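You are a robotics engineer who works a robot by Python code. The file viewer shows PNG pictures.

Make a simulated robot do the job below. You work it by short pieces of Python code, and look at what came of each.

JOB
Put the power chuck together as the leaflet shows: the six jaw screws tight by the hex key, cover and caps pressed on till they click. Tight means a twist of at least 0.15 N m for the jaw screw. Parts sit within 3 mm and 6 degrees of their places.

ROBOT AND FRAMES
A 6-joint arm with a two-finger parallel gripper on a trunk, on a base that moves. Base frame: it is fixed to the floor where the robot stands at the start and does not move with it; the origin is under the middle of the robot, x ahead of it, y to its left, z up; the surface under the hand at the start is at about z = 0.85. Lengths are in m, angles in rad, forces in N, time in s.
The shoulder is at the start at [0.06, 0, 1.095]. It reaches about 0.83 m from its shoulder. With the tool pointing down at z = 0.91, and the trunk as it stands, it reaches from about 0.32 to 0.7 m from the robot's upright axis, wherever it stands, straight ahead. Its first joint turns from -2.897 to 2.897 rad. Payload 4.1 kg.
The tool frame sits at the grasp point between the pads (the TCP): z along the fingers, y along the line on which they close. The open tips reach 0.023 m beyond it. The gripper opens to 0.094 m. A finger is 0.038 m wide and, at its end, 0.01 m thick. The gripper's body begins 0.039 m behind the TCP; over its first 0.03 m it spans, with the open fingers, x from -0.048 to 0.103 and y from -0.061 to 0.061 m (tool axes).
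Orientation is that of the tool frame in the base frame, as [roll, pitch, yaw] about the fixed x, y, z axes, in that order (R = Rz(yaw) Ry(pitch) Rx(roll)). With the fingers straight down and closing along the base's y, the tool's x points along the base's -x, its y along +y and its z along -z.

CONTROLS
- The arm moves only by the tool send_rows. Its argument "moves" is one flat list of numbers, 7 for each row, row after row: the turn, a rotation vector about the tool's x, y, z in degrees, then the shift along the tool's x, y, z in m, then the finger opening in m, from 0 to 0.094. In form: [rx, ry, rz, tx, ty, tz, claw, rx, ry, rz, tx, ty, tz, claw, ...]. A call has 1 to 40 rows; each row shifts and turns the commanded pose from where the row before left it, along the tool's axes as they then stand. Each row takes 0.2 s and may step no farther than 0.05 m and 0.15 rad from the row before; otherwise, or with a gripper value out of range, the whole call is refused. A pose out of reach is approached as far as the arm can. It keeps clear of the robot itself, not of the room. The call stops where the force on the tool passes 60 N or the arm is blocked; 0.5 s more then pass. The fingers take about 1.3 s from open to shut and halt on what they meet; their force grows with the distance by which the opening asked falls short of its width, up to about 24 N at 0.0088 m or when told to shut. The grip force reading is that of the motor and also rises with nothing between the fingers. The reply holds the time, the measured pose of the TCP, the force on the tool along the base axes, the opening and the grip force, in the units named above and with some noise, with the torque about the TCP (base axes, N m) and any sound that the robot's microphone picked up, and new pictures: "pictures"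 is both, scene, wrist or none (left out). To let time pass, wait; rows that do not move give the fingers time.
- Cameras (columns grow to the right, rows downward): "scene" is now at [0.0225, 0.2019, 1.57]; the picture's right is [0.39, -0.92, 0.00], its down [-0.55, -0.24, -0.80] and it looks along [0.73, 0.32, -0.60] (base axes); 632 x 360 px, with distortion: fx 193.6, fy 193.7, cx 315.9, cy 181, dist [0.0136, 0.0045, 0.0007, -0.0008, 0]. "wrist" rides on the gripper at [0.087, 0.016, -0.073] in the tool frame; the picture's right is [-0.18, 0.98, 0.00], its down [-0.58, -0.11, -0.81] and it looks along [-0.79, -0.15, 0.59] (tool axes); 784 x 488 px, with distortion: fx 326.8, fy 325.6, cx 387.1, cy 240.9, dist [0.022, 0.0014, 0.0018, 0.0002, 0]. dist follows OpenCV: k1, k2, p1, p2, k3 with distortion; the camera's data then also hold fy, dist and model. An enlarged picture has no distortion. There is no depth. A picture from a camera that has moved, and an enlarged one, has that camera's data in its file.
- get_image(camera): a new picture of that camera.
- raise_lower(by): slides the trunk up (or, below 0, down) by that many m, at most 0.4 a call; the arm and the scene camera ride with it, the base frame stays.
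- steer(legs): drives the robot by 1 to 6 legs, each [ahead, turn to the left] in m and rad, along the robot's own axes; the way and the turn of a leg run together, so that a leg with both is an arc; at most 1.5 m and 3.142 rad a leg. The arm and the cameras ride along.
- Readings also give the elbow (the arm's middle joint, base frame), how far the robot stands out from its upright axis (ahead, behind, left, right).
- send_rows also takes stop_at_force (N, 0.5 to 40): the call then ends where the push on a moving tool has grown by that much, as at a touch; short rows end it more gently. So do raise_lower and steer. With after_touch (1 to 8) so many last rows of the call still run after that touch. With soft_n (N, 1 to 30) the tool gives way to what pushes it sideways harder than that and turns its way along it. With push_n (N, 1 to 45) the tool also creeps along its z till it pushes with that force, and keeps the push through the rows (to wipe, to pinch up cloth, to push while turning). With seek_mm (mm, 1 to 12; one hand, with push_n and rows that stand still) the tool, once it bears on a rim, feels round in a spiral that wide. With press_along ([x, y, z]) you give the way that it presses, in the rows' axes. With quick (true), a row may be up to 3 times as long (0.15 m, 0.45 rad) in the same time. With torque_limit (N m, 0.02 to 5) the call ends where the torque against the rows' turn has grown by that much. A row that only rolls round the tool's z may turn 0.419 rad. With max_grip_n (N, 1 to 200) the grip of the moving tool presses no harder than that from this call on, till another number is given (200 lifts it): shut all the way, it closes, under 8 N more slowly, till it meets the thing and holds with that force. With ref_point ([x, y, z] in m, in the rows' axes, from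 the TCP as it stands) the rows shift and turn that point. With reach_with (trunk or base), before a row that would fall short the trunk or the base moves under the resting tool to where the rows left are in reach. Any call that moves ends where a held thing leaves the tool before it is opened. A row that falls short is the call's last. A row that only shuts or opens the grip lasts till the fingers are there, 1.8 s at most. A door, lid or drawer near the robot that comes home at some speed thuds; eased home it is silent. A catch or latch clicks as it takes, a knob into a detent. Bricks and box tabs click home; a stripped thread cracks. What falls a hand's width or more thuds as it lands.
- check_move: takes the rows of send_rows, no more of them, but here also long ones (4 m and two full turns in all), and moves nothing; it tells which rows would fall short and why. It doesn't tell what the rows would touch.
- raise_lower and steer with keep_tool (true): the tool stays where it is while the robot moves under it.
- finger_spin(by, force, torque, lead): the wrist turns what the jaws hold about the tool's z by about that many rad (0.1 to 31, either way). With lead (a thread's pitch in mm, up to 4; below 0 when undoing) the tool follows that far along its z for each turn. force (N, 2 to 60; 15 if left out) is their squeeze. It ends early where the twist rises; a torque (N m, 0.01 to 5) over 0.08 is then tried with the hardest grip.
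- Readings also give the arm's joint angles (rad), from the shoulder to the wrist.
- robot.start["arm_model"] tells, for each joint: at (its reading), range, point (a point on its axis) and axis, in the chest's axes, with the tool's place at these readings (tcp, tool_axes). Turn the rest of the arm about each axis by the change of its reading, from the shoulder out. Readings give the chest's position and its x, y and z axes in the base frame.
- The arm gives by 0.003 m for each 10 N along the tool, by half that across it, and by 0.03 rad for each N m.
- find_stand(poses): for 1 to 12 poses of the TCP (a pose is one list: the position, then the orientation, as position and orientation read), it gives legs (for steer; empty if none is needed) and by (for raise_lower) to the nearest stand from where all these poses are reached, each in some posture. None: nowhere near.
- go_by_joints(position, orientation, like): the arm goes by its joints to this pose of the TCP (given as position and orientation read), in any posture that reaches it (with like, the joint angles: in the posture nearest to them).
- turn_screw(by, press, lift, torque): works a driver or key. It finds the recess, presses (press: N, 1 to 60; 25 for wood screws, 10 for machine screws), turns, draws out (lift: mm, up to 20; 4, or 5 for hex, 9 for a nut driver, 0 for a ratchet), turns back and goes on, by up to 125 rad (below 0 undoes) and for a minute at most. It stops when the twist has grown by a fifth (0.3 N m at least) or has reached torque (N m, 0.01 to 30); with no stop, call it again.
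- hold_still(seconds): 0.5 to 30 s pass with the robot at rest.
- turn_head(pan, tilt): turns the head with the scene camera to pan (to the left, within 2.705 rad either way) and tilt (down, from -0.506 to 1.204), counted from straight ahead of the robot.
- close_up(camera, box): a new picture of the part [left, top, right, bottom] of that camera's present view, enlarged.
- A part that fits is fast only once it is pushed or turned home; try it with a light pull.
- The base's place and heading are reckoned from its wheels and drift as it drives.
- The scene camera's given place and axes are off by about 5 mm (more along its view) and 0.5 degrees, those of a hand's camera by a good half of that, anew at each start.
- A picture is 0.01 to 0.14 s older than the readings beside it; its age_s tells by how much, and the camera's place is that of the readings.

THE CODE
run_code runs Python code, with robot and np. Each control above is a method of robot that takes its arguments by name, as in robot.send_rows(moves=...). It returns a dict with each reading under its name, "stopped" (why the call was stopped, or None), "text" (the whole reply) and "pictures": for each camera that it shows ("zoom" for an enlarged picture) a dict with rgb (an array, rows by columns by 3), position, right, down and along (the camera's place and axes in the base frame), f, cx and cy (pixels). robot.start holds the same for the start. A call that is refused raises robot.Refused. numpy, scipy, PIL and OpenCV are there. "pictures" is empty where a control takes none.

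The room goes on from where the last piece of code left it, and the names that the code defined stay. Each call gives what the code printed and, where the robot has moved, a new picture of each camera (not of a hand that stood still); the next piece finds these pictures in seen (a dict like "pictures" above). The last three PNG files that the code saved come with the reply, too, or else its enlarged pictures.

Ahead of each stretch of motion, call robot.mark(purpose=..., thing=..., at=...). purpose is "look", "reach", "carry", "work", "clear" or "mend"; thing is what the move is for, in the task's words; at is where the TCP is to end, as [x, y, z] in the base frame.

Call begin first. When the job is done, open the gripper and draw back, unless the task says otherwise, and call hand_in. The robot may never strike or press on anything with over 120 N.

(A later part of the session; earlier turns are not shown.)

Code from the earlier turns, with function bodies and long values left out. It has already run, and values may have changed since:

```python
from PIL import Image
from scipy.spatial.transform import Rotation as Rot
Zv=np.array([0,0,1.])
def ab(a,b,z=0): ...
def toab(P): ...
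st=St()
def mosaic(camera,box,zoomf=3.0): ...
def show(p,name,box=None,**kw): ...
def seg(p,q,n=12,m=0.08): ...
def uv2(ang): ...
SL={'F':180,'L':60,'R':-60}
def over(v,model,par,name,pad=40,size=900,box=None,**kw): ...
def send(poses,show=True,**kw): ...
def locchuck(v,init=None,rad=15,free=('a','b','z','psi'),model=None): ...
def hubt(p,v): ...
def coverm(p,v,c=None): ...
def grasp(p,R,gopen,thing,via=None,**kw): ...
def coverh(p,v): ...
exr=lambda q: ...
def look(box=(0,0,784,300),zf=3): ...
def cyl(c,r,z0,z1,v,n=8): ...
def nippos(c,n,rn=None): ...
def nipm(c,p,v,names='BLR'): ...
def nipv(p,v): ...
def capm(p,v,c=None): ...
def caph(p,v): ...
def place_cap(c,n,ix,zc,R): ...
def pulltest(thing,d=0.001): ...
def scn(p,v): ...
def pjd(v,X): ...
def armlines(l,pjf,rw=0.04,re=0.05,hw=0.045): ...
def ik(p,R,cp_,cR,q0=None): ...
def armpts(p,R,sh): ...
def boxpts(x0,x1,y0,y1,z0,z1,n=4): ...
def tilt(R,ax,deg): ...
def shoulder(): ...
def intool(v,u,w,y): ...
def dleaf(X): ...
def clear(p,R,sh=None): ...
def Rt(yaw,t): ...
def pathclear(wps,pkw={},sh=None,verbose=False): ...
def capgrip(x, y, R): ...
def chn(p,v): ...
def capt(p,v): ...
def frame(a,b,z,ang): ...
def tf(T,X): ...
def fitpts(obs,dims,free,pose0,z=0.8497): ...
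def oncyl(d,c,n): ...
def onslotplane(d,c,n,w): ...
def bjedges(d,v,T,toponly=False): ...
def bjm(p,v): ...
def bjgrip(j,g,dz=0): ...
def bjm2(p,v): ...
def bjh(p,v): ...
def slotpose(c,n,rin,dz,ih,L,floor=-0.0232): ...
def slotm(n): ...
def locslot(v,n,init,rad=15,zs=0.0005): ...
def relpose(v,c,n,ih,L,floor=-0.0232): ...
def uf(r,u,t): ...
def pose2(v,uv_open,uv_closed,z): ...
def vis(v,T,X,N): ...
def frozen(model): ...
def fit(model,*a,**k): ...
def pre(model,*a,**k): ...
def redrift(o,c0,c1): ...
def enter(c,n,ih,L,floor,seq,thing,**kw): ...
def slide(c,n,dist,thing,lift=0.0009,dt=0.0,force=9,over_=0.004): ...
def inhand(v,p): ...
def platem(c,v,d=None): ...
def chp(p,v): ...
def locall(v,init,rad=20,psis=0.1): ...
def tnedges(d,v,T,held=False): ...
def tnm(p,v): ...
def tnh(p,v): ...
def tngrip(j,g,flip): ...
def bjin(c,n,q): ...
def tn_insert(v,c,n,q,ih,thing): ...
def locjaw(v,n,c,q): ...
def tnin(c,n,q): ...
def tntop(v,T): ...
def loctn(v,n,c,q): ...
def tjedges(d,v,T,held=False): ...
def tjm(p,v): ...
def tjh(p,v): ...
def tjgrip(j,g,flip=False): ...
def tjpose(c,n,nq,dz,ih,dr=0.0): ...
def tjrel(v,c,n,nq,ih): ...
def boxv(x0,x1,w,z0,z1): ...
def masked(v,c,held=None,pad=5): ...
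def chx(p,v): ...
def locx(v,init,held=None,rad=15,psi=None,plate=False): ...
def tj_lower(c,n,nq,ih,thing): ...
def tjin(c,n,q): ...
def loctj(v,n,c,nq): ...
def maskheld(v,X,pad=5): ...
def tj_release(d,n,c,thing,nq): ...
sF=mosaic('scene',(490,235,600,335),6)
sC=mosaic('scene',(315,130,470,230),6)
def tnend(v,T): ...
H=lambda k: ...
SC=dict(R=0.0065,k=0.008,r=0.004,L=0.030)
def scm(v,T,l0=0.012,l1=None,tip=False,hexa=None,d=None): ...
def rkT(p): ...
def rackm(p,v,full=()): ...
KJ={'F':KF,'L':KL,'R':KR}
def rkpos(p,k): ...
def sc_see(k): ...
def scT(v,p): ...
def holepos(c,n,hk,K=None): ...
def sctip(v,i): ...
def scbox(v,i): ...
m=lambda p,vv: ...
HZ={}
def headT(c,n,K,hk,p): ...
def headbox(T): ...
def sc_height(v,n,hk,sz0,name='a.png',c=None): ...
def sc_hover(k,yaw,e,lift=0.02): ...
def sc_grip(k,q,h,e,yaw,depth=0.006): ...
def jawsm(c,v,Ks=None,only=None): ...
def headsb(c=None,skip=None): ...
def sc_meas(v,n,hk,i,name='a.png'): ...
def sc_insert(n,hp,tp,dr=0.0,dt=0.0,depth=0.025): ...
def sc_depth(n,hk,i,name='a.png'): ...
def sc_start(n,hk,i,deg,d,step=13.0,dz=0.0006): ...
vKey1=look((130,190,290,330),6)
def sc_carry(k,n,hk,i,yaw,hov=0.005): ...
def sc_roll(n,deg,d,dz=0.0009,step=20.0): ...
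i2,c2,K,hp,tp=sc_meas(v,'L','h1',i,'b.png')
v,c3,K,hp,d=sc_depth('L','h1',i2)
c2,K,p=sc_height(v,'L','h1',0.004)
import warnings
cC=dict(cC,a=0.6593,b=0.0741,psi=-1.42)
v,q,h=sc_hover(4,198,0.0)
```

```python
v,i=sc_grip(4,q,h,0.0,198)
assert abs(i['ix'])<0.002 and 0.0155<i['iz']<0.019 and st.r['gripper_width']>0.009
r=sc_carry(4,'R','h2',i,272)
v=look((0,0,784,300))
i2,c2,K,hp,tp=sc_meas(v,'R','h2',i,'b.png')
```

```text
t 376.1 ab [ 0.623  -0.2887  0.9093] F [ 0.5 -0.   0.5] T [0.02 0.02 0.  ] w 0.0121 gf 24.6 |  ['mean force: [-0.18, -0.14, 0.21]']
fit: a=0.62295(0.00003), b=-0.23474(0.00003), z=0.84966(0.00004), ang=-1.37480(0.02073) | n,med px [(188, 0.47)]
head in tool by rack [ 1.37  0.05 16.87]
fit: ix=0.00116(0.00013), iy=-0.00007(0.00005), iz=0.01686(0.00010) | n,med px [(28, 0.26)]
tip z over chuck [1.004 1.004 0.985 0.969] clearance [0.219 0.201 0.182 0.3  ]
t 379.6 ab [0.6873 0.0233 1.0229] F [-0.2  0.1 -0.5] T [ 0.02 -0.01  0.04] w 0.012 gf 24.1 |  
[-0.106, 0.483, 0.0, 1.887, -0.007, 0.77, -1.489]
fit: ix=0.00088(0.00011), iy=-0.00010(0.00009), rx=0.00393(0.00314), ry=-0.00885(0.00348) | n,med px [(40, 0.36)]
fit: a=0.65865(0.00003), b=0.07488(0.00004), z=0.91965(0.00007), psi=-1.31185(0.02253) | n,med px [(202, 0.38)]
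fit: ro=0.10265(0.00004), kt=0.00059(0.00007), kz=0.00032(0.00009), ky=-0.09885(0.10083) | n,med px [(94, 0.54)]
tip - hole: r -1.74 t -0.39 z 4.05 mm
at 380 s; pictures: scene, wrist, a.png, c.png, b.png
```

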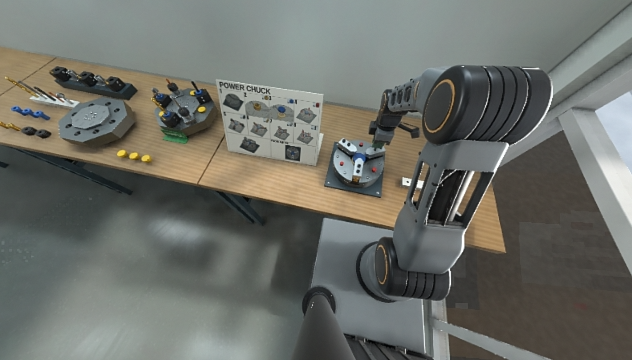

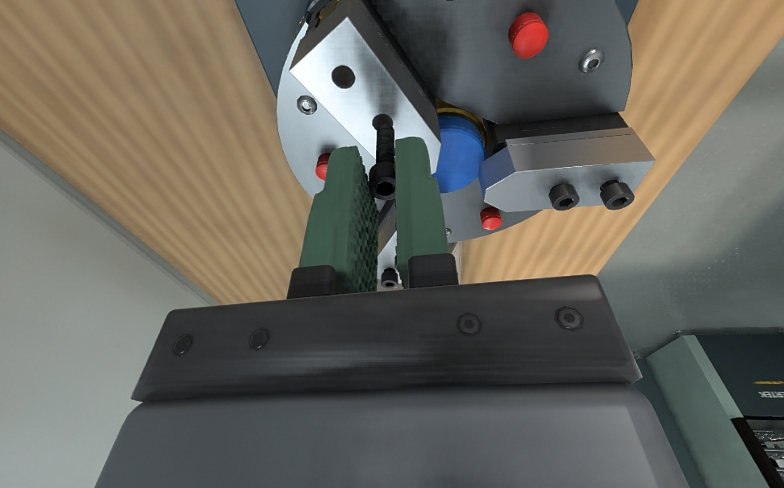

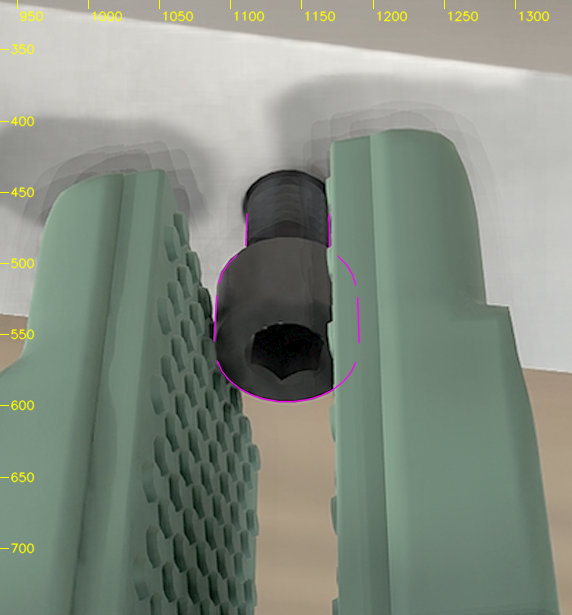

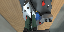

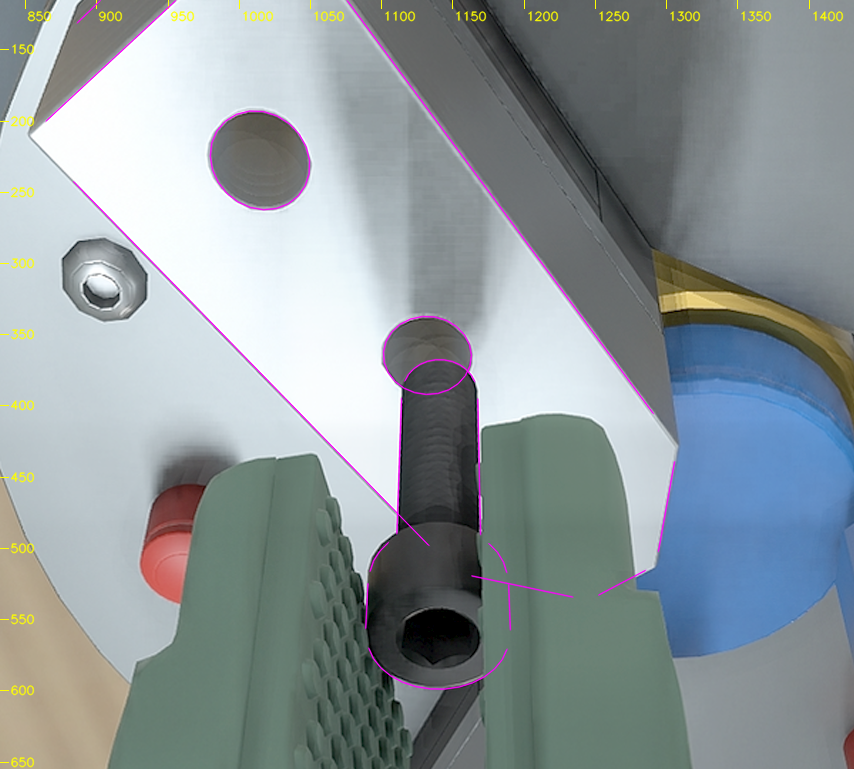

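```python
r=sc_insert('R',hp,tp,-0.0004,-0.0001)
v,c3,K,hp,d=sc_depth('R','h2',i)
```

```text
t 382.1 ab [0.689  0.0226 0.9938] F [ 0.7 -1.2 -0.4] T [0.01 0.02 0.  ] w 0.012 gf 23.6 | stopped in row 10: the force on the tool changed by as much as was asked; the commanded pose now lies on the r 
   F out/t/z [ 1.4  0.1 -0.4] T [-0.01  0.02  0.  ]
depth by readings 24.7
fit: a=0.65945(0.00003), b=0.07502(0.00003), z=0.92011(0.00005), psi=-1.39724(0.02174) | n,med px [(177, 0.31)]
fit: ro=0.10261(0.00005), kt=0.00073(0.00008), kz=0.00032(0.00009), ky=0.22831(0.10636) | n,med px [(63, 0.58)]
head underside - hole (if not slipped): r -0.53 t -0.37 z 4.51 mm
at 382 s; pictures: scene, wrist, c.png, a.png
```

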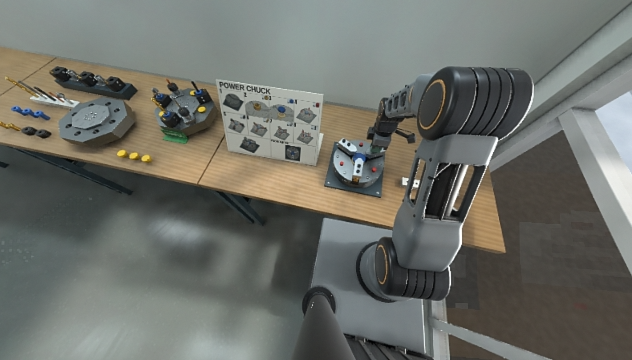

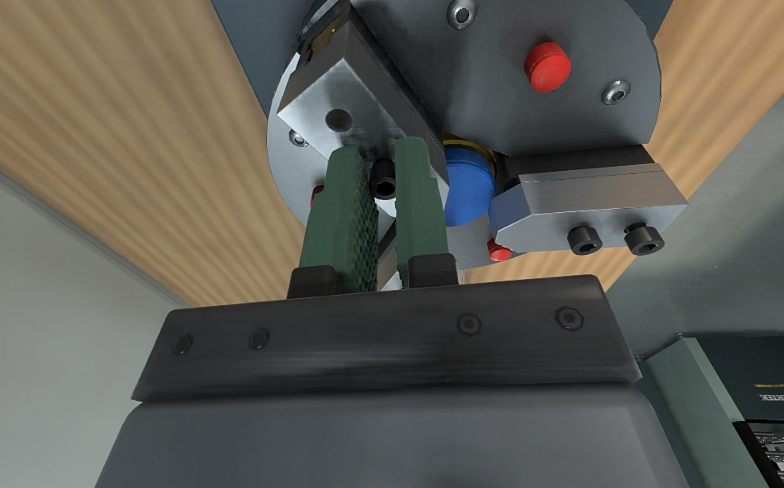

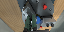

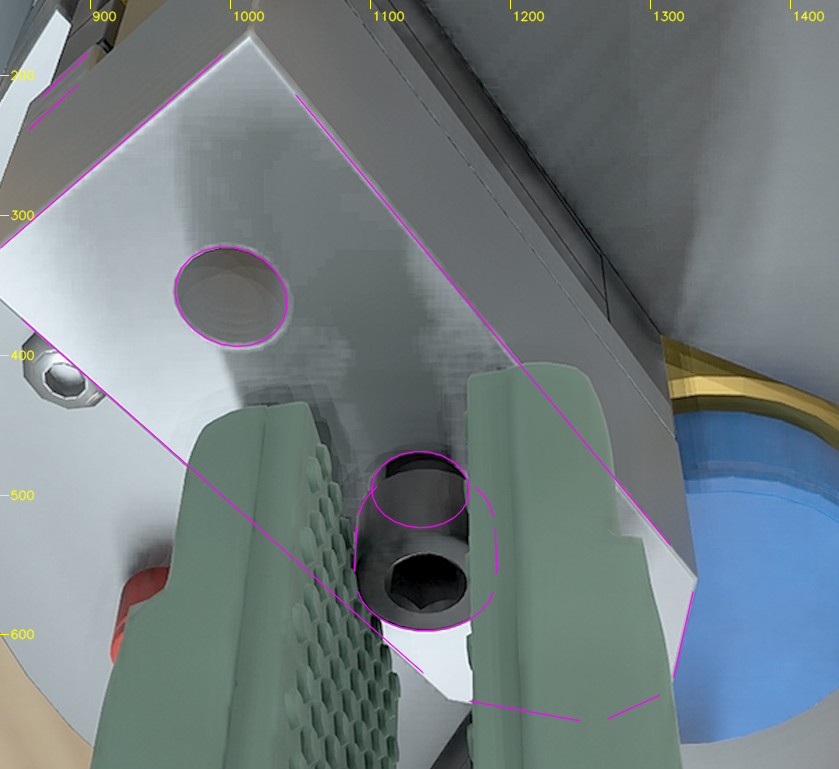

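```python
r=sc_start('R','h2',i,170,d*0.6,step=8.4,dz=0.0008)
v=look((0,0,784,300))
c2,K,p=sc_height(v,'R','h2',0.004)
```

```text
clearance [0.209 0.193 0.121 0.291]
t 386.9 ab [0.689  0.0192 0.9923] F [-1.   0.2 -0.7] T [ 0.   -0.01  0.01] w 0.012 gf 23.9 |  
   F out/t/z [-0.7 -0.8 -0.7] T [ 0.01 -0.    0.01]
[-0.094, 0.55, 0.0, 1.892, 0.005, 0.698, 1.464]
t 387.6 ab [0.689  0.0192 0.9922] F [ 0.8  0.7 -0.2] T [-0.01 -0.04 -0.01] w 0.0182 gf 0.0 |  ['mean force: [-0.07, 0.31, 0.4]']
fit: a=0.65933(0.00004), b=0.07454(0.00007), z=0.91917(0.00008), psi=-1.45333(0.02943) | n,med px [(106, 0.42)]
fit: ro=0.10217(0.00005), kt=-0.00017(0.00016), kz=0.00032(0.00009), ky=-0.50150(0.14524) | n,med px [(51, 0.49)]
fit: sr=-0.00004(0.00026), st=-0.00009(0.00013), sz=0.00370(0.00028) | n,med px [(34, 0.27)]
head: r -0.04 t -0.09 gap 3.70 mm; jaw ro 102.17
at 388 s; pictures: scene, wrist, c.png, a.png
```

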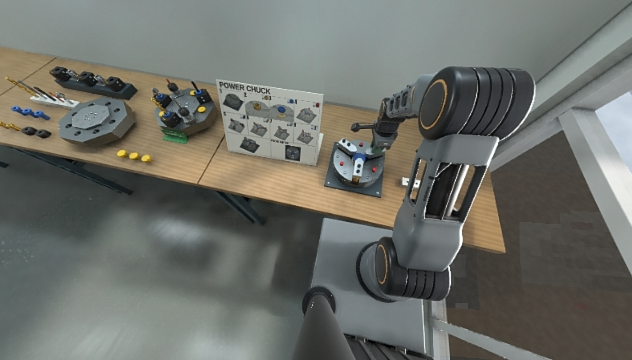

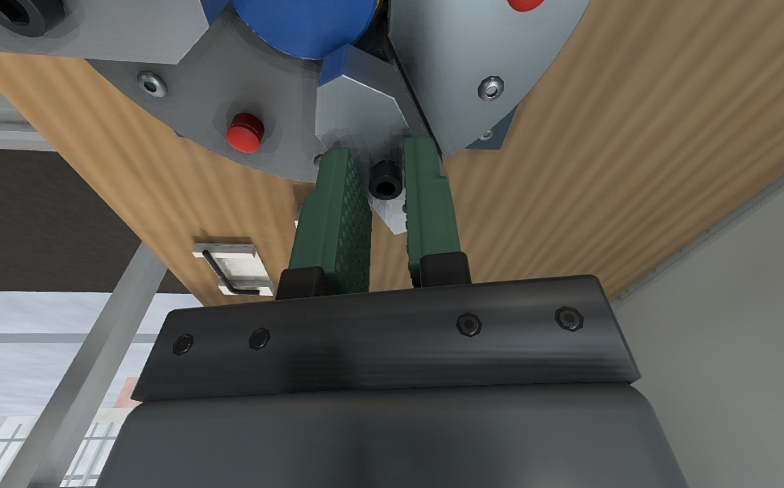

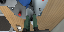

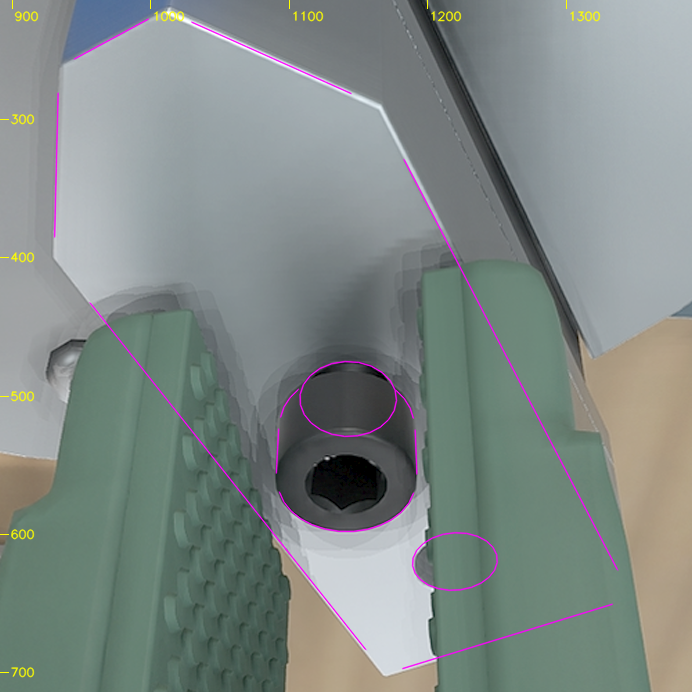

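```python
HZ[('R','h2')]=dict(sr=0.0,st=-0.0001,sz=0.0038);KJ['R']=dict(K,kz=0.0003,ro=0.1024,kt=0.0002,ky=-0.1)
vKey2=look((170,220,300,310),6)
rk=dict(a=0.6230,b=-0.2349,z=0.8497,ang=-1.39)
v,q,h=sc_hover(5,163.6,0.010)
```

```text
fingertip z over chuck [0.977 0.989 0.988] clearance [0.215 0.198 0.123 0.296]
t 390.8 ab [ 0.6322 -0.3308  0.9214] F [-0.7  0.2  0.9] T [-0.01  0.02  0.  ] w 0.0242 gf 0.1 |  
[0.686, 0.817, 0.0, 1.67, -0.002, 0.663, -0.387]
fit: a=0.62367(0.00007), b=-0.23525(0.00003), z=0.84975(0.00010), ang=-1.42121(0.03693) | n,med px [(99, 0.43)]
fit: a=0.62169(0.00006), b=-0.32545(0.00004) | n,med px [(31, 0.23)]
head vs rack mm [ 0.26 -0.22  0.  ] head in tool [10.61  1.98 29.94]
at 391 s; pictures: scene, wrist, c.png, a.png
```

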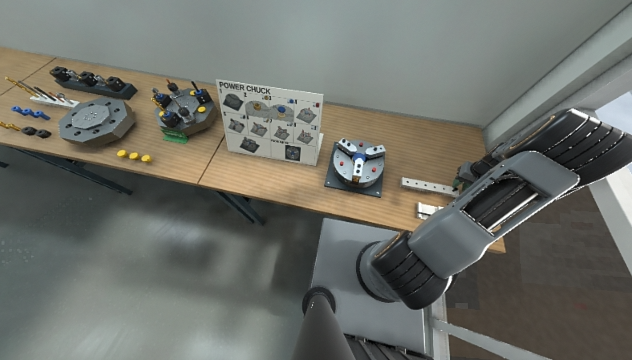

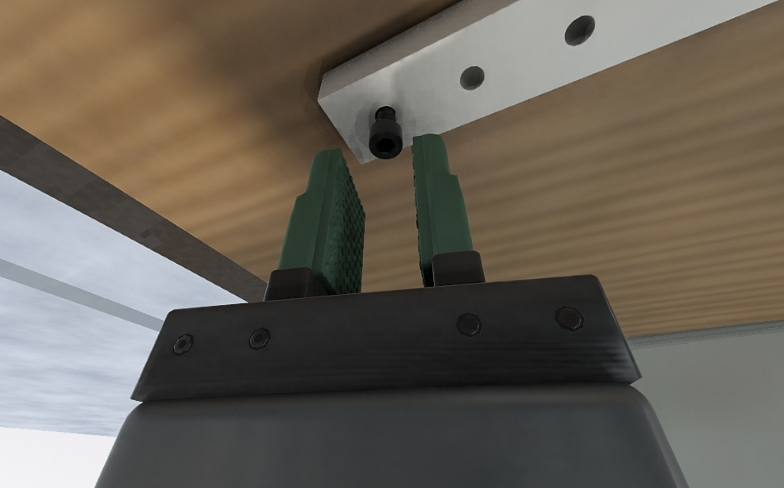

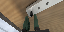

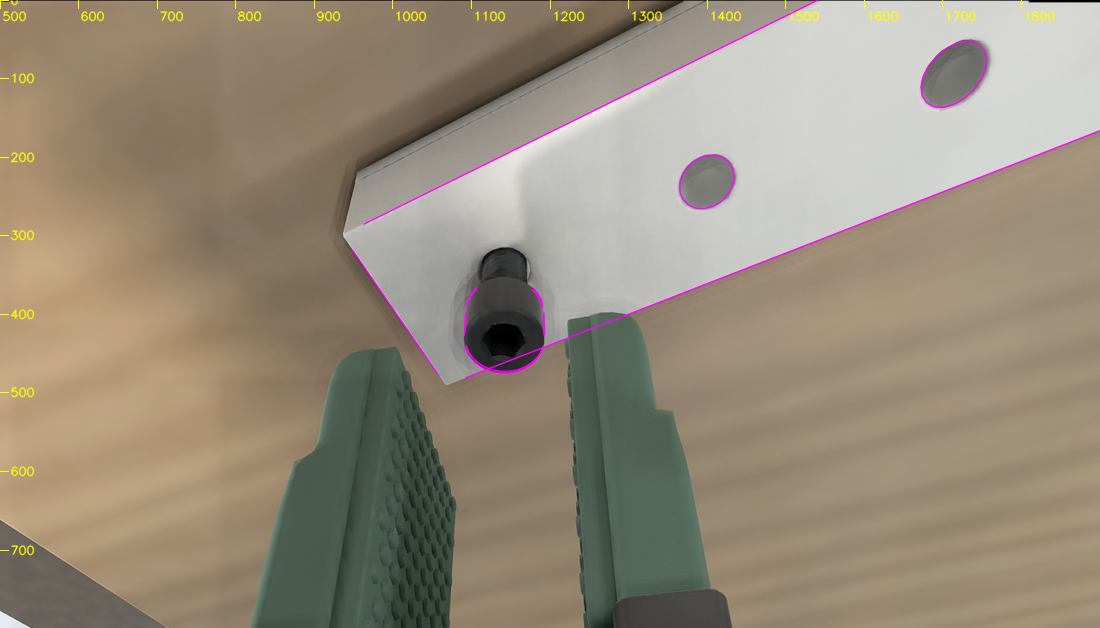

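```python
v,i=sc_grip(5,q,h,0.010,163.6)
assert abs(i['ix']-0.010)<0.002 and 0.0155<i['iz']<0.019 and st.r['gripper_width']>0.009
r=sc_carry(5,'R','h1',i,163.6)
v=look((0,0,784,300))
SC['ct']=0.0011
i2,c2,K,hp,tp=sc_meas(v,'R','h1',i,'b.png')
```

```text
t 392.1 ab [ 0.6312 -0.3258  0.9099] F [ 0.2 -0.8 -0.8] T [-0.    0.02 -0.02] w 0.012 gf 24.8 |  ['mean force: [-0.06, 0.04, 0.02]']
fit: a=0.62314(0.00005), b=-0.23411(0.00003), z=0.85023(0.00007), ang=-1.46735(0.03378) | n,med px [(80, 0.49)]
head in tool by rack [10.15 -0.96 17.15]
fit: ix=0.00985(0.00012), iy=-0.00049(0.00005), iz=0.01716(0.00010) | n,med px [(35, 0.25)]
tip z over chuck [1.003 0.984 0.969] clearance [0.235 0.219 0.205 0.274]
t 395.8 ab [ 0.7128 -0.006   1.0246] F [-0.5 -0.4 -0.4] T [-0.02  0.01  0.  ] w 0.0119 gf 24.2 |  
[-0.037, 0.536, 0.0, 1.792, -0.003, 0.813, 0.344]
fit: ix=0.00978(0.00008), iy=-0.00020(0.00009), rx=0.02062(0.00326), ry=-0.00006(0.00275) | n,med px [(49, 0.23)]
fit: a=0.66047(0.00013), b=0.07410(0.00006), z=0.91901(0.00020), psi=-1.39945(0.05216) | n,med px [(78, 0.25)]
fit: ro=0.10255(0.00008), kt=-0.00094(0.00007), kz=0.00031(0.00010), ky=-0.99184(0.11871) | n,med px [(42, 0.27)]
tip - hole: r 0.85 t 0.29 z 6.20 mm
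at 396 s; pictures: scene, wrist, a.png, c.png, b.png
```

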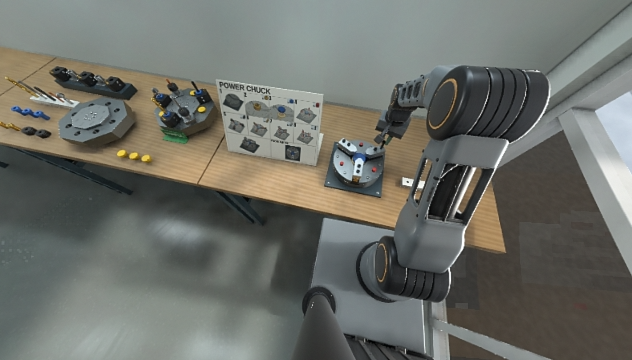

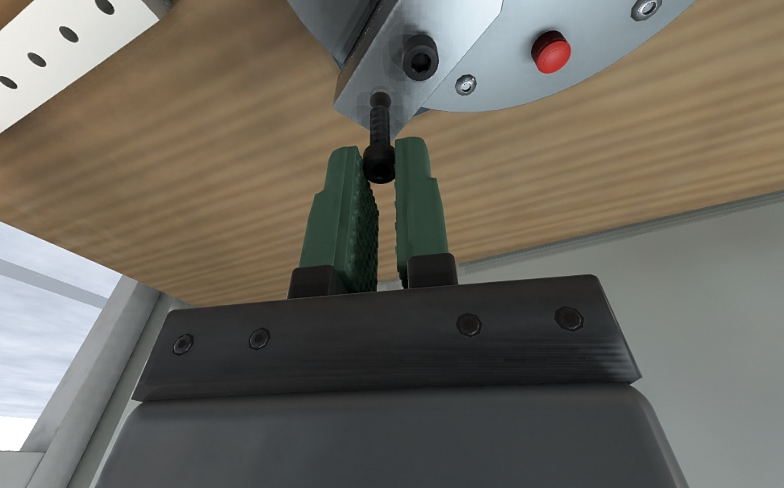

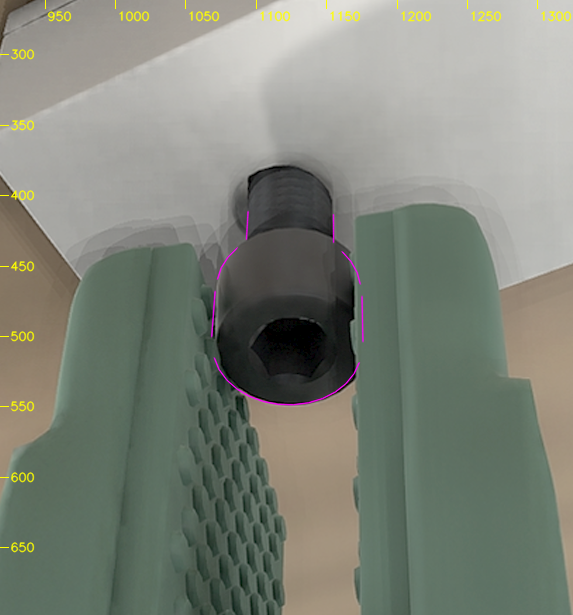

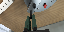

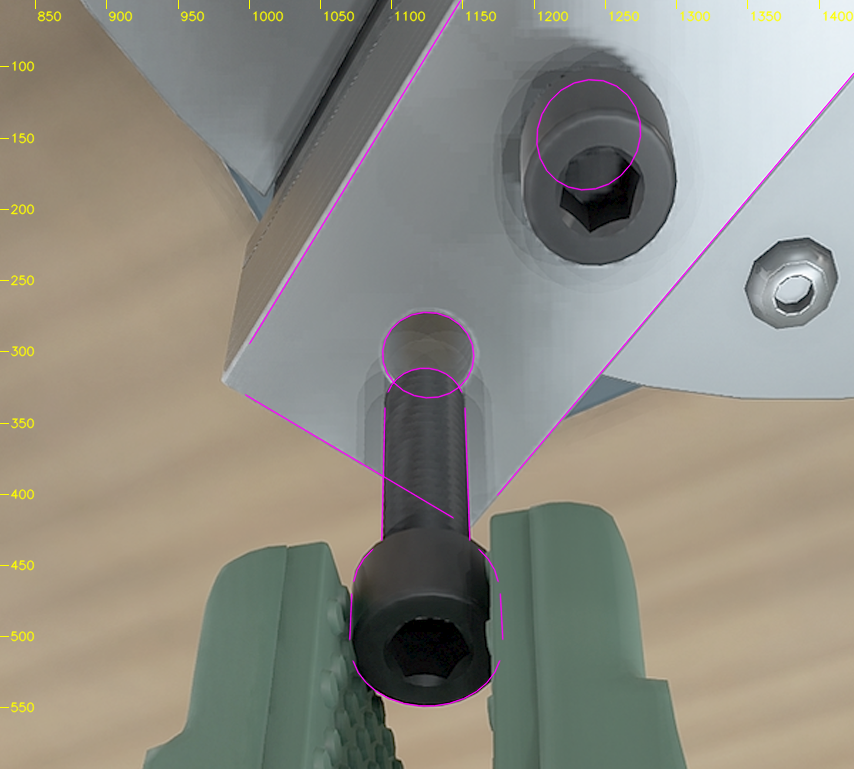

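```python
def sc_insert2(n,hp,tp,i,dr=0.0,dt=0.0,depth=0.025,gain=0.8):
    u,t=uv2(SL[n]+cC['psi']);tl=(tp-st.p)@st.R;R=st.R@Rot.from_rotvec([-i['rx']*gain,0,0]).as_matrix()
    d=hp+u*dr+t*dt-tp;h=-d[2];d[2]=0;x0=tp+d*0.85-Zv*h
    zs=[(h+0.0012)/2,0.0012,-0.0015]+list(np.arange(-0.006,-depth+0.002,-0.0045))+[-depth,-depth-0.002,-depth-0.0035]
    z0=st.p[2]-h;ps=[(x0+Zv*z-R@tl,R,0.0) for z in zs]
    robot.mark(purpose='carry',thing='jaw screw',at=[float(x) for x in ps[-3][0]])
    r=send(ps,stop_at_force=3);uf(r,u,t);print('depth by readings %.1f'%((z0-st.mp[2])*1e3));return r
r=sc_insert2('R',hp,tp,i2,0.0,0.0002)
v,c3,K,hp,d=sc_depth('R','h1',i2)
```

```text
t 398.3 ab [ 0.7117 -0.0058  0.9929] F [ 0.8 -0.7  1.1] T [0.01 0.   0.01] w 0.0119 gf 24.1 | stopped in row 10: the force on the tool changed by as much as was asked; the commanded pose now lies on the r 
   F out/t/z [1.  0.4 1.1] T [0.   0.01 0.01]
depth by readings 25.2
fit: a=0.66004(0.00006), b=0.07481(0.00006), z=0.91979(0.00008), psi=-1.40931(0.03793) | n,med px [(100, 0.18)]
fit: ro=0.10253(0.00009), kt=-0.00065(0.00007), kz=0.00029(0.00009), ky=-0.71658(0.08763) | n,med px [(30, 0.16)]
head underside - hole (if not slipped): r 0.20 t 0.27 z 3.95 mm
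at 398 s; pictures: scene, wrist, c.png, a.png
```

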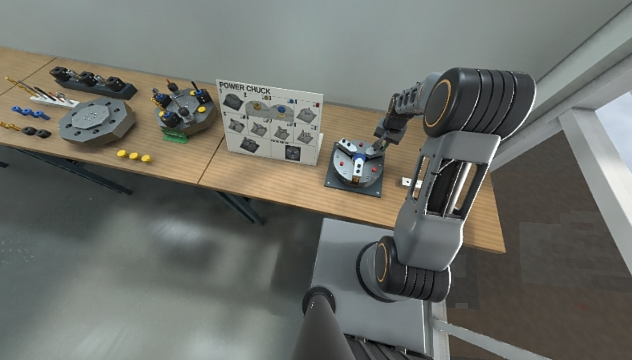

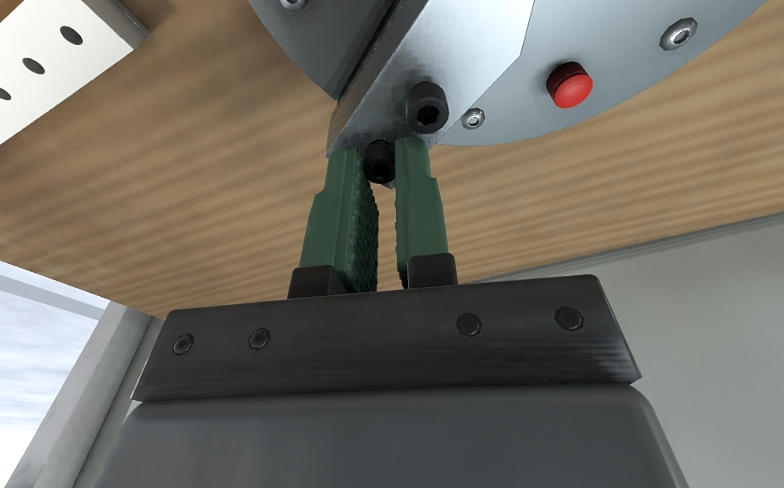

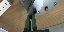

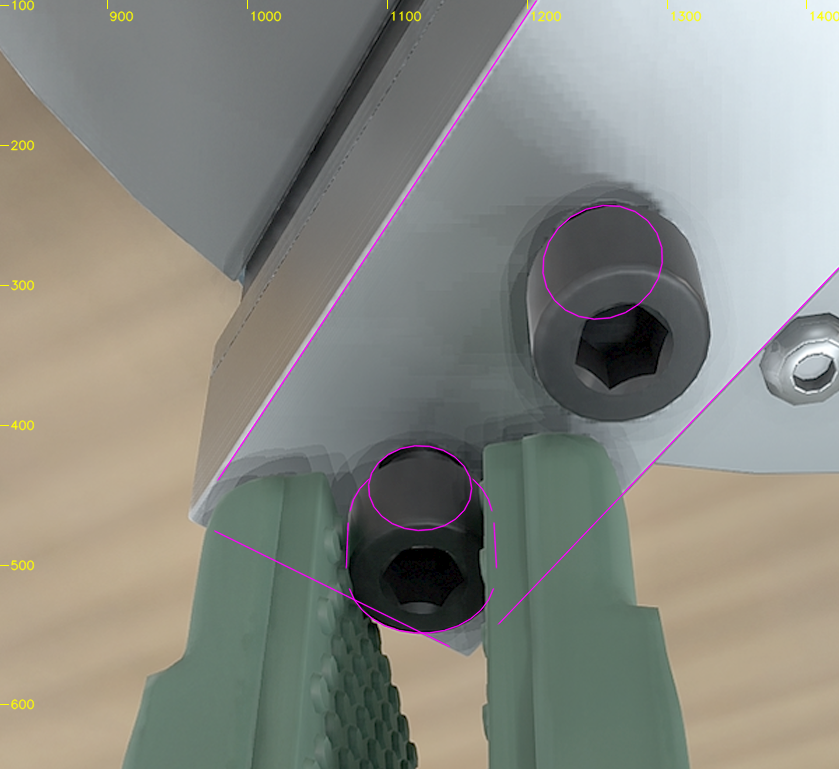

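```python
r=sc_start('R','h1',i2,88,d*0.6,step=8.3,dz=0.0005)
v=look((0,0,784,300))
c2,K,p=sc_height(v,'R','h1',0.004)
HZ[('R','h1')]=dict(sr=0.0,st=0.0002,sz=0.0037);KJ['R']=dict(K,kz=0.0003)
sK=mosaic('scene',(400,170,470,230),6)
show(sK,'b.png',size=1200,gamma=0.7)
```

```text
clearance [0.231 0.218 0.149 0.274]
t 401.0 ab [ 0.6993 -0.0129  0.9934] F [-0.5 -0.3  2. ] T [0.02 0.01 0.02] w 0.0119 gf 24.2 |  
   F out/t/z [ 0.1 -0.6  2. ] T [-0.    0.02  0.02]
[-0.024, 0.562, 0.0, 1.871, -0.01, 0.691, 1.876]
t 401.7 ab [ 0.6994 -0.0129  0.9936] F [ 0.1 -0.   0.3] T [-0.    0.01 -0.01] w 0.018 gf 0.2 |  ['mean force: [-0.06, -0.06, 0.77]']
fit: a=0.66010(0.00008), b=0.07477(0.00004), z=0.92013(0.00009), psi=-1.34917(0.03886) | n,med px [(101, 0.36)]
fit: ro=0.10221(0.00004), kt=-0.00036(0.00009), kz=0.00035(0.00010), ky=-0.69881(0.08653) | n,med px [(41, 0.53)]
fit: sr=0.00019(0.00017), st=0.00075(0.00022), sz=0.00518(0.00030) | n,med px [(32, 0.17)]
head: r 0.19 t 0.75 gap 5.18 mm; jaw ro 102.21
at 402 s; pictures: scene, wrist, c.png, a.png, b.png
```

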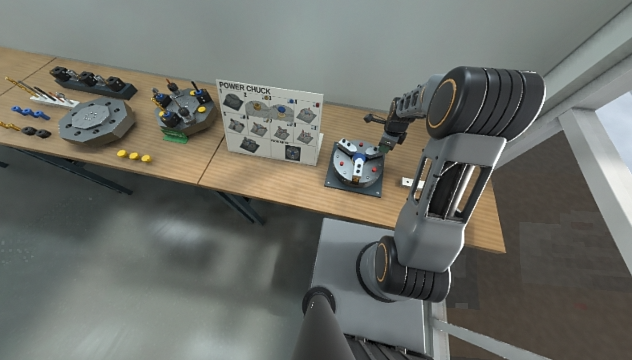

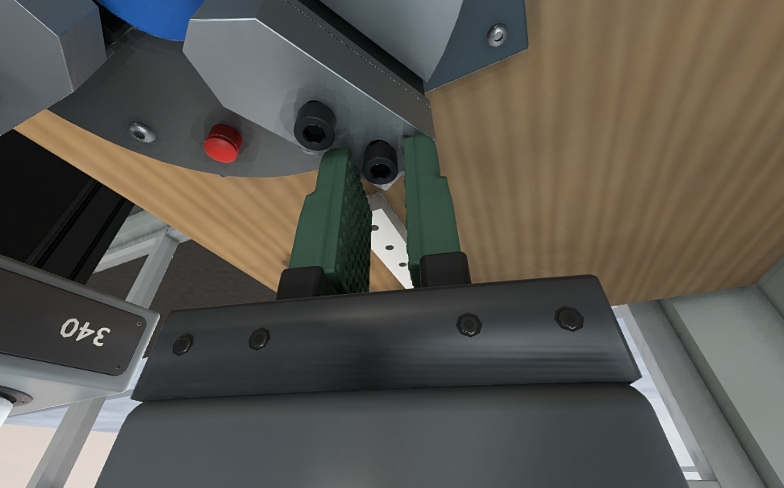

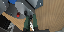

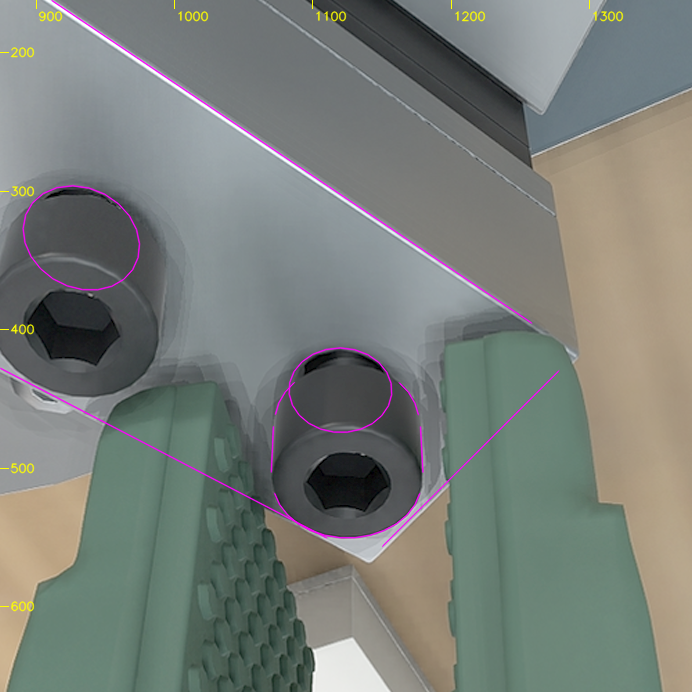

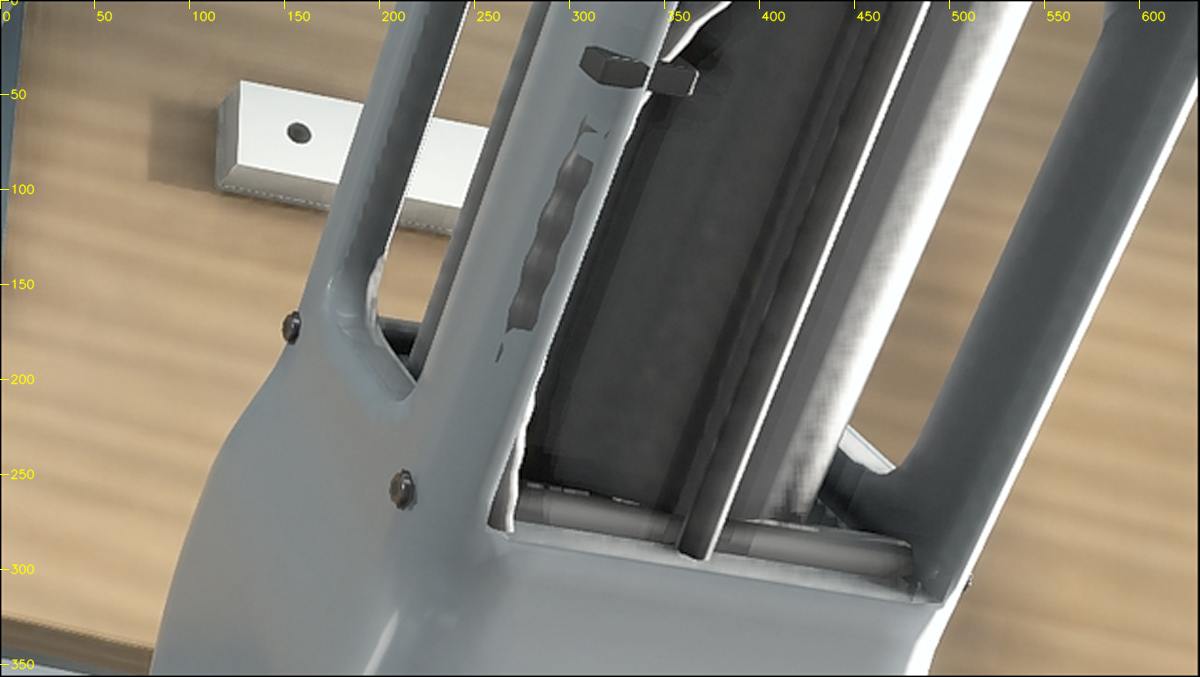

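```python
show(sC,'d.png',box=[560,410,810,570],size=1300,gamma=0.7)
show(sF,'e.png',box=[210,310,530,530],size=1300,gamma=0.7)
Image.fromarray(np.zeros((8,8,3),np.uint8)).save('c.png')
print(vKey1['rgb'].shape,vKey2['rgb'].shape)
show(vKey1,'a.png',box=[150,200,720,680],size=1100,gamma=0.7)
show(vKey2,'b.png',size=1200,gamma=0.7)
```

```text
(840, 957, 3) (540, 784, 3)
at 402 s; pictures: c.png, a.png, b.png
```

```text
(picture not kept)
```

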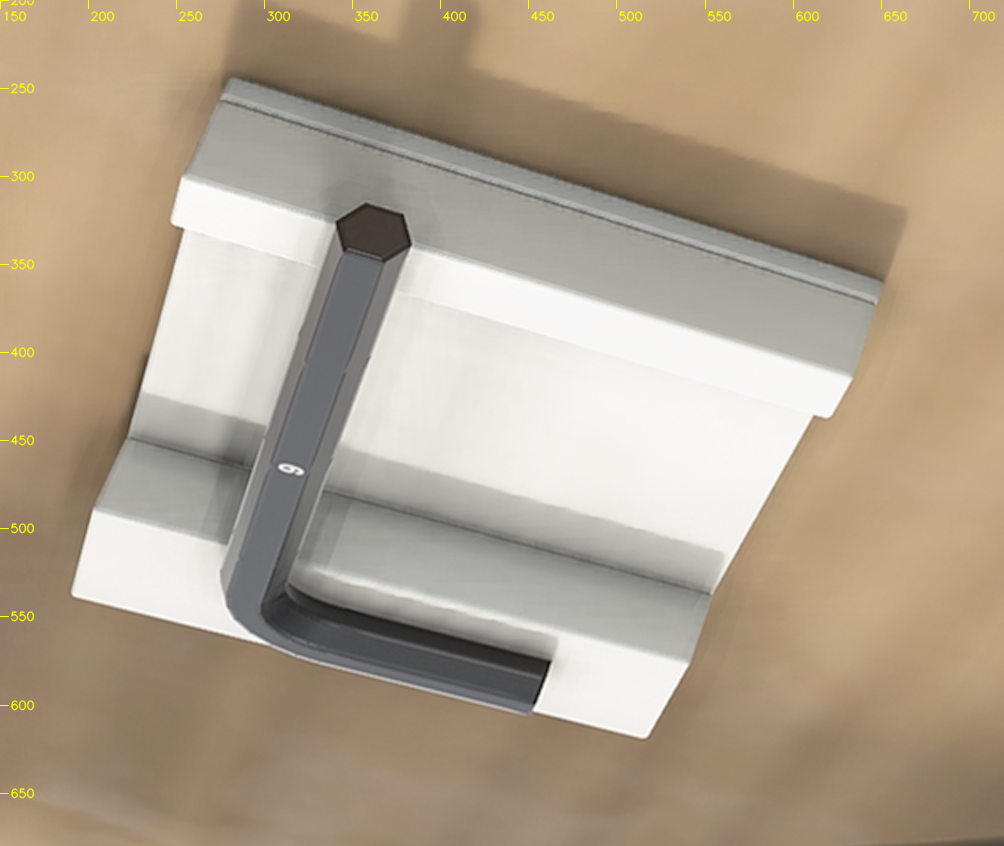

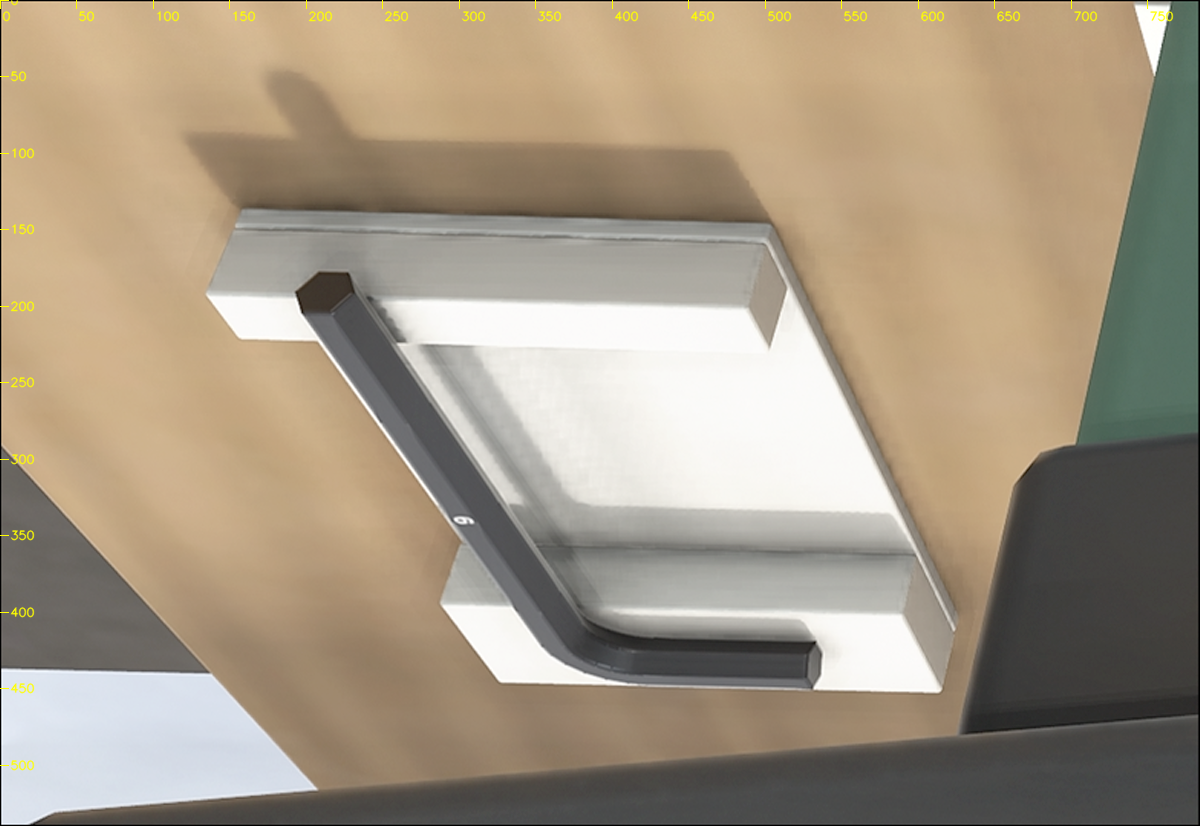

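```python
tipx='kx,ky,h+0.003';sho='se,sy,h+0.003'
obs=[('a',{'0,0,0':(231,77),'W,0,0':(884,283),'0,0,h':(183,175),'W,0,h':(852,377),'0,-w1,h':(171,222),'W,-w1,h':(830,417),'0,-Lc+w2,h':(94,509),'W,-Lc+w2,h':(689,662),'0,-Lc,h':(71,595),'W,-Lc,h':(647,739),'0,-Lc+w2,tp':(129,437),'W,-Lc+w2,tp':(711,595),tipx:(373,233),'kx-c,ky,h+0.003':(335,222),'kx+c,ky,h+0.003':(411,244)}),
('b',{'0,0,0':(243,208),'W,0,0':(770,224),'0,0,h':(206,293),'W,0,h':(750,307),'0,-w1,h':(241,339),'W,-w1,h':(770,349),'0,-Lc+w2,h':(440,603),'W,-Lc+w2,h':(902,614),'0,-Lc,h':(500,682),'W,-Lc,h':(940,692),'W,-Lc,0':(958,613),tipx:(325,293),sho:(814,665)}),
('d',{'W,0,h':(307,95),'W,-w1,h':(387,112),'0,0,h':(309,561),'0,-w1,h':(386,577),'W,-Lc+w2,h':(916,220),'W,-Lc,h':(1107,258),'0,-Lc+w2,h':(938,693),'0,0,0':(265,585),'W,0,0':(262,135),tipx:(274,413),sho:(1013,322)}),
('e',{'W,0,0':(162,84),'W,0,h':(248,89),'W,-w1,h':(322,104),'0,0,0':(279,613),'0,0,h':(371,624),'0,-w1,h':(450,641),'W,-Lc+w2,h':(857,228),'W,-Lc,h':(1046,270),'0,-Lc+w2,h':(1006,779),'0,-Lc,h':(1209,827),tipx:(312,467),sho:(994,364)})]
d0=dict(W=0.06,Lc=0.095,w1=0.01,w2=0.024,h=0.016,tp=0.003,kx=0.015,ky=0.005,se=0.048,sy=-0.085,c=0.0035)
P,CR=fitpts(obs,d0,list(d0),[0.49,-0.19,0])
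```

```text
poses [[ 0.4804 -0.191  -1.4014]
 [ 0.4809 -0.1891 -1.5342]
 [ 0.4831 -0.1924 -1.2434]
 [ 0.4852 -0.1991 -1.357 ]] rms 0.69 {'W': np.float64(63.89), 'Lc': np.float64(99.95), 'w1': np.float64(9.5), 'w2': np.float64(23.61), 'h': np.float64(12.45), 'tp': np.float64(2.89), 'kx': np.float64(17.23), 'ky': np.float64(5.23), 'se': np.float64(49.78), 'sy': np.float64(-86.32), 'c': np.float64(3.44)}
at 402 s; pictures: none, as the robot has not moved
```

```python
KY=dict(L=0.0915,S=0.0325,rb=0.008,c=0.00346)
HEXA=np.radians(np.arange(6)*60)
def keyedges(v,T,d=None,z0=0.002,short=True,inner=True,tip=True,bend=True):
    d=d or KY;L,S,rb,c=d['L'],d['S'],d['rb'],d['c'];E=[]
    for k in range(6):
        a_=HEXA[k];cx,cy=c*np.cos(a_),c*np.sin(a_);ns=[a_-np.pi/6,a_+np.pi/6]
        X=seg([cx,cy,z0],[cx,cy,L-rb],22,0);vs=[vis(v,T,X,[(np.cos(x),np.sin(x),0)]) for x in ns]
        if sum(vs)==1 or (inner and sum(vs)==2): E.append(X)
        if short:
            X=seg([rb,cy,L-cx],[S-0.001,cy,L-cx],8,0);vs=[vis(v,T,X,[(0,np.sin(x),-np.cos(x))]) for x in ns]
            if sum(vs)==1 or (inner and sum(vs)==2): E.append(X)
            if bend:
                ph=np.radians(np.linspace(15,75,5));X=np.stack([rb-(rb-cx)*np.cos(ph),np.full(5,cy),L-rb+(rb-cx)*np.sin(ph)],1)
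                vs=[vis(v,T,X,[(np.cos(x)*0.707,np.sin(x),-np.cos(x)*0.707)]) for x in ns]
                if sum(vs)==1: E.append(X)
        b_=HEXA[(k+1)%6];dx,dy=c*np.cos(b_),c*np.sin(b_);x=a_+np.pi/6
        if tip:
            X=seg([cx,cy,0],[dx,dy,0],4,0.2)
            if vis(v,T,X,[(np.cos(x),np.sin(x),0),(0,0,-1)]): E.append(X)
        if short:
            X=seg([S,cy,L-cx],[S,dy,L-dx],4,0.2)
            if vis(v,T,X,[(0,np.sin(x),-np.cos(x)),(1,0,0)]): E.append(X)
    return [tf(T,X) for X in E]
def keyflat(p):
    u,t=uv2(p['ang']);T=np.eye(4);T[:3,:3]=np.stack([u,np.cross(-t,u),-t],1)@Rot.from_rotvec([0,0,p.get('roll',0)]).as_matrix();T[:3,3]=ab(p['a'],p['b'],p['z']);return T
def crT(p): return frame(p['a'],p['b'],p['z'],p['ang'])
def cradm(p,v):
    T=crT(p);W,Lc,w1,w2,h,tp=[p.get(k,CR[k]) for k in('W','Lc','w1','w2','h','tp')];E=[]
    for (y0,y1) in((0,-w1),(-Lc+w2,-Lc)):
        E+=[seg([0,y0,h],[W,y0,h],14),seg([0,y1,h],[W,y1,h],14),seg([0,y0,h],[0,y1,h],5,.15),seg([W,y0,h],[W,y1,h],5,.15)]
    for x,nx in((0,-1),(W,1)):
        X=seg([x,-w1-0.012,tp],[x,-Lc+w2+0.012,tp],14)
        E.append(X-Zv*tp if vis(v,T,X,[(nx,0,0)]) else X)
    X=seg([0,0,0],[W,0,0],14)
    if vis(v,T,X,[(0,1,0)]): E.append(X)
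    return [tf(T,X) for X in E]
cr=dict(a=0.4806,b=-0.1902,z=0.8497,ang=-1.4)
x=toab(tf(crT(cr),[CR['kx'],CR['ky'],CR['h']+0.003])[0]);k0=dict(a=x[0],b=x[1],z=x[2],ang=-1.4);print(k0)
for vv,nm in((vKey1,'a.png'),(vKey2,'b.png')):
    c_=fit(cradm,pre(cradm,cr,['a','b'],vv,20),['a','b','ang'],[vv],ks=(5,3,2),thr=1.2)
    m=lambda p,w:keyedges(w,keyflat(p),p)
    k_=fit(m,pre(m,dict(k0,**KY),['a','b'],vv,20),['a','b','ang','L','S','rb'],[vv],ks=(5,3,2),thr=1.2)
    over(vv,lambda p,w:cradm(c_,w)+m(k_,w),k_,nm,size=1000,gamma=0.7)
```

```text
{'a': np.float64(0.4979571659308101), 'b': np.float64(-0.18538951467838435), 'z': np.float64(0.8651463520921491), 'ang': -1.4}
fit: a=0.48025(0.00006), b=-0.19110(0.00009), ang=-1.28272(0.07567) | n,med px [(108, 0.48)]
fit: a=0.49781(0.00005), b=-0.18625(0.00011), ang=-1.51753(0.05952), L=0.09209(0.00016), S=0.03285(0.00009), rb=0.01078(0.00047) | n,med px [(159, 0.38)]
fit: a=0.48110(0.00012), b=-0.18917(0.00010), ang=-1.43447(0.14646) | n,med px [(116, 0.44)]
fit: a=0.49805(0.00005), b=-0.18438(0.00010), ang=-1.41156(0.06681), L=0.09173(0.00013), S=0.03238(0.00011), rb=0.00989(0.00066) | n,med px [(176, 0.3)]
at 402 s; pictures: a.png, b.png
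```

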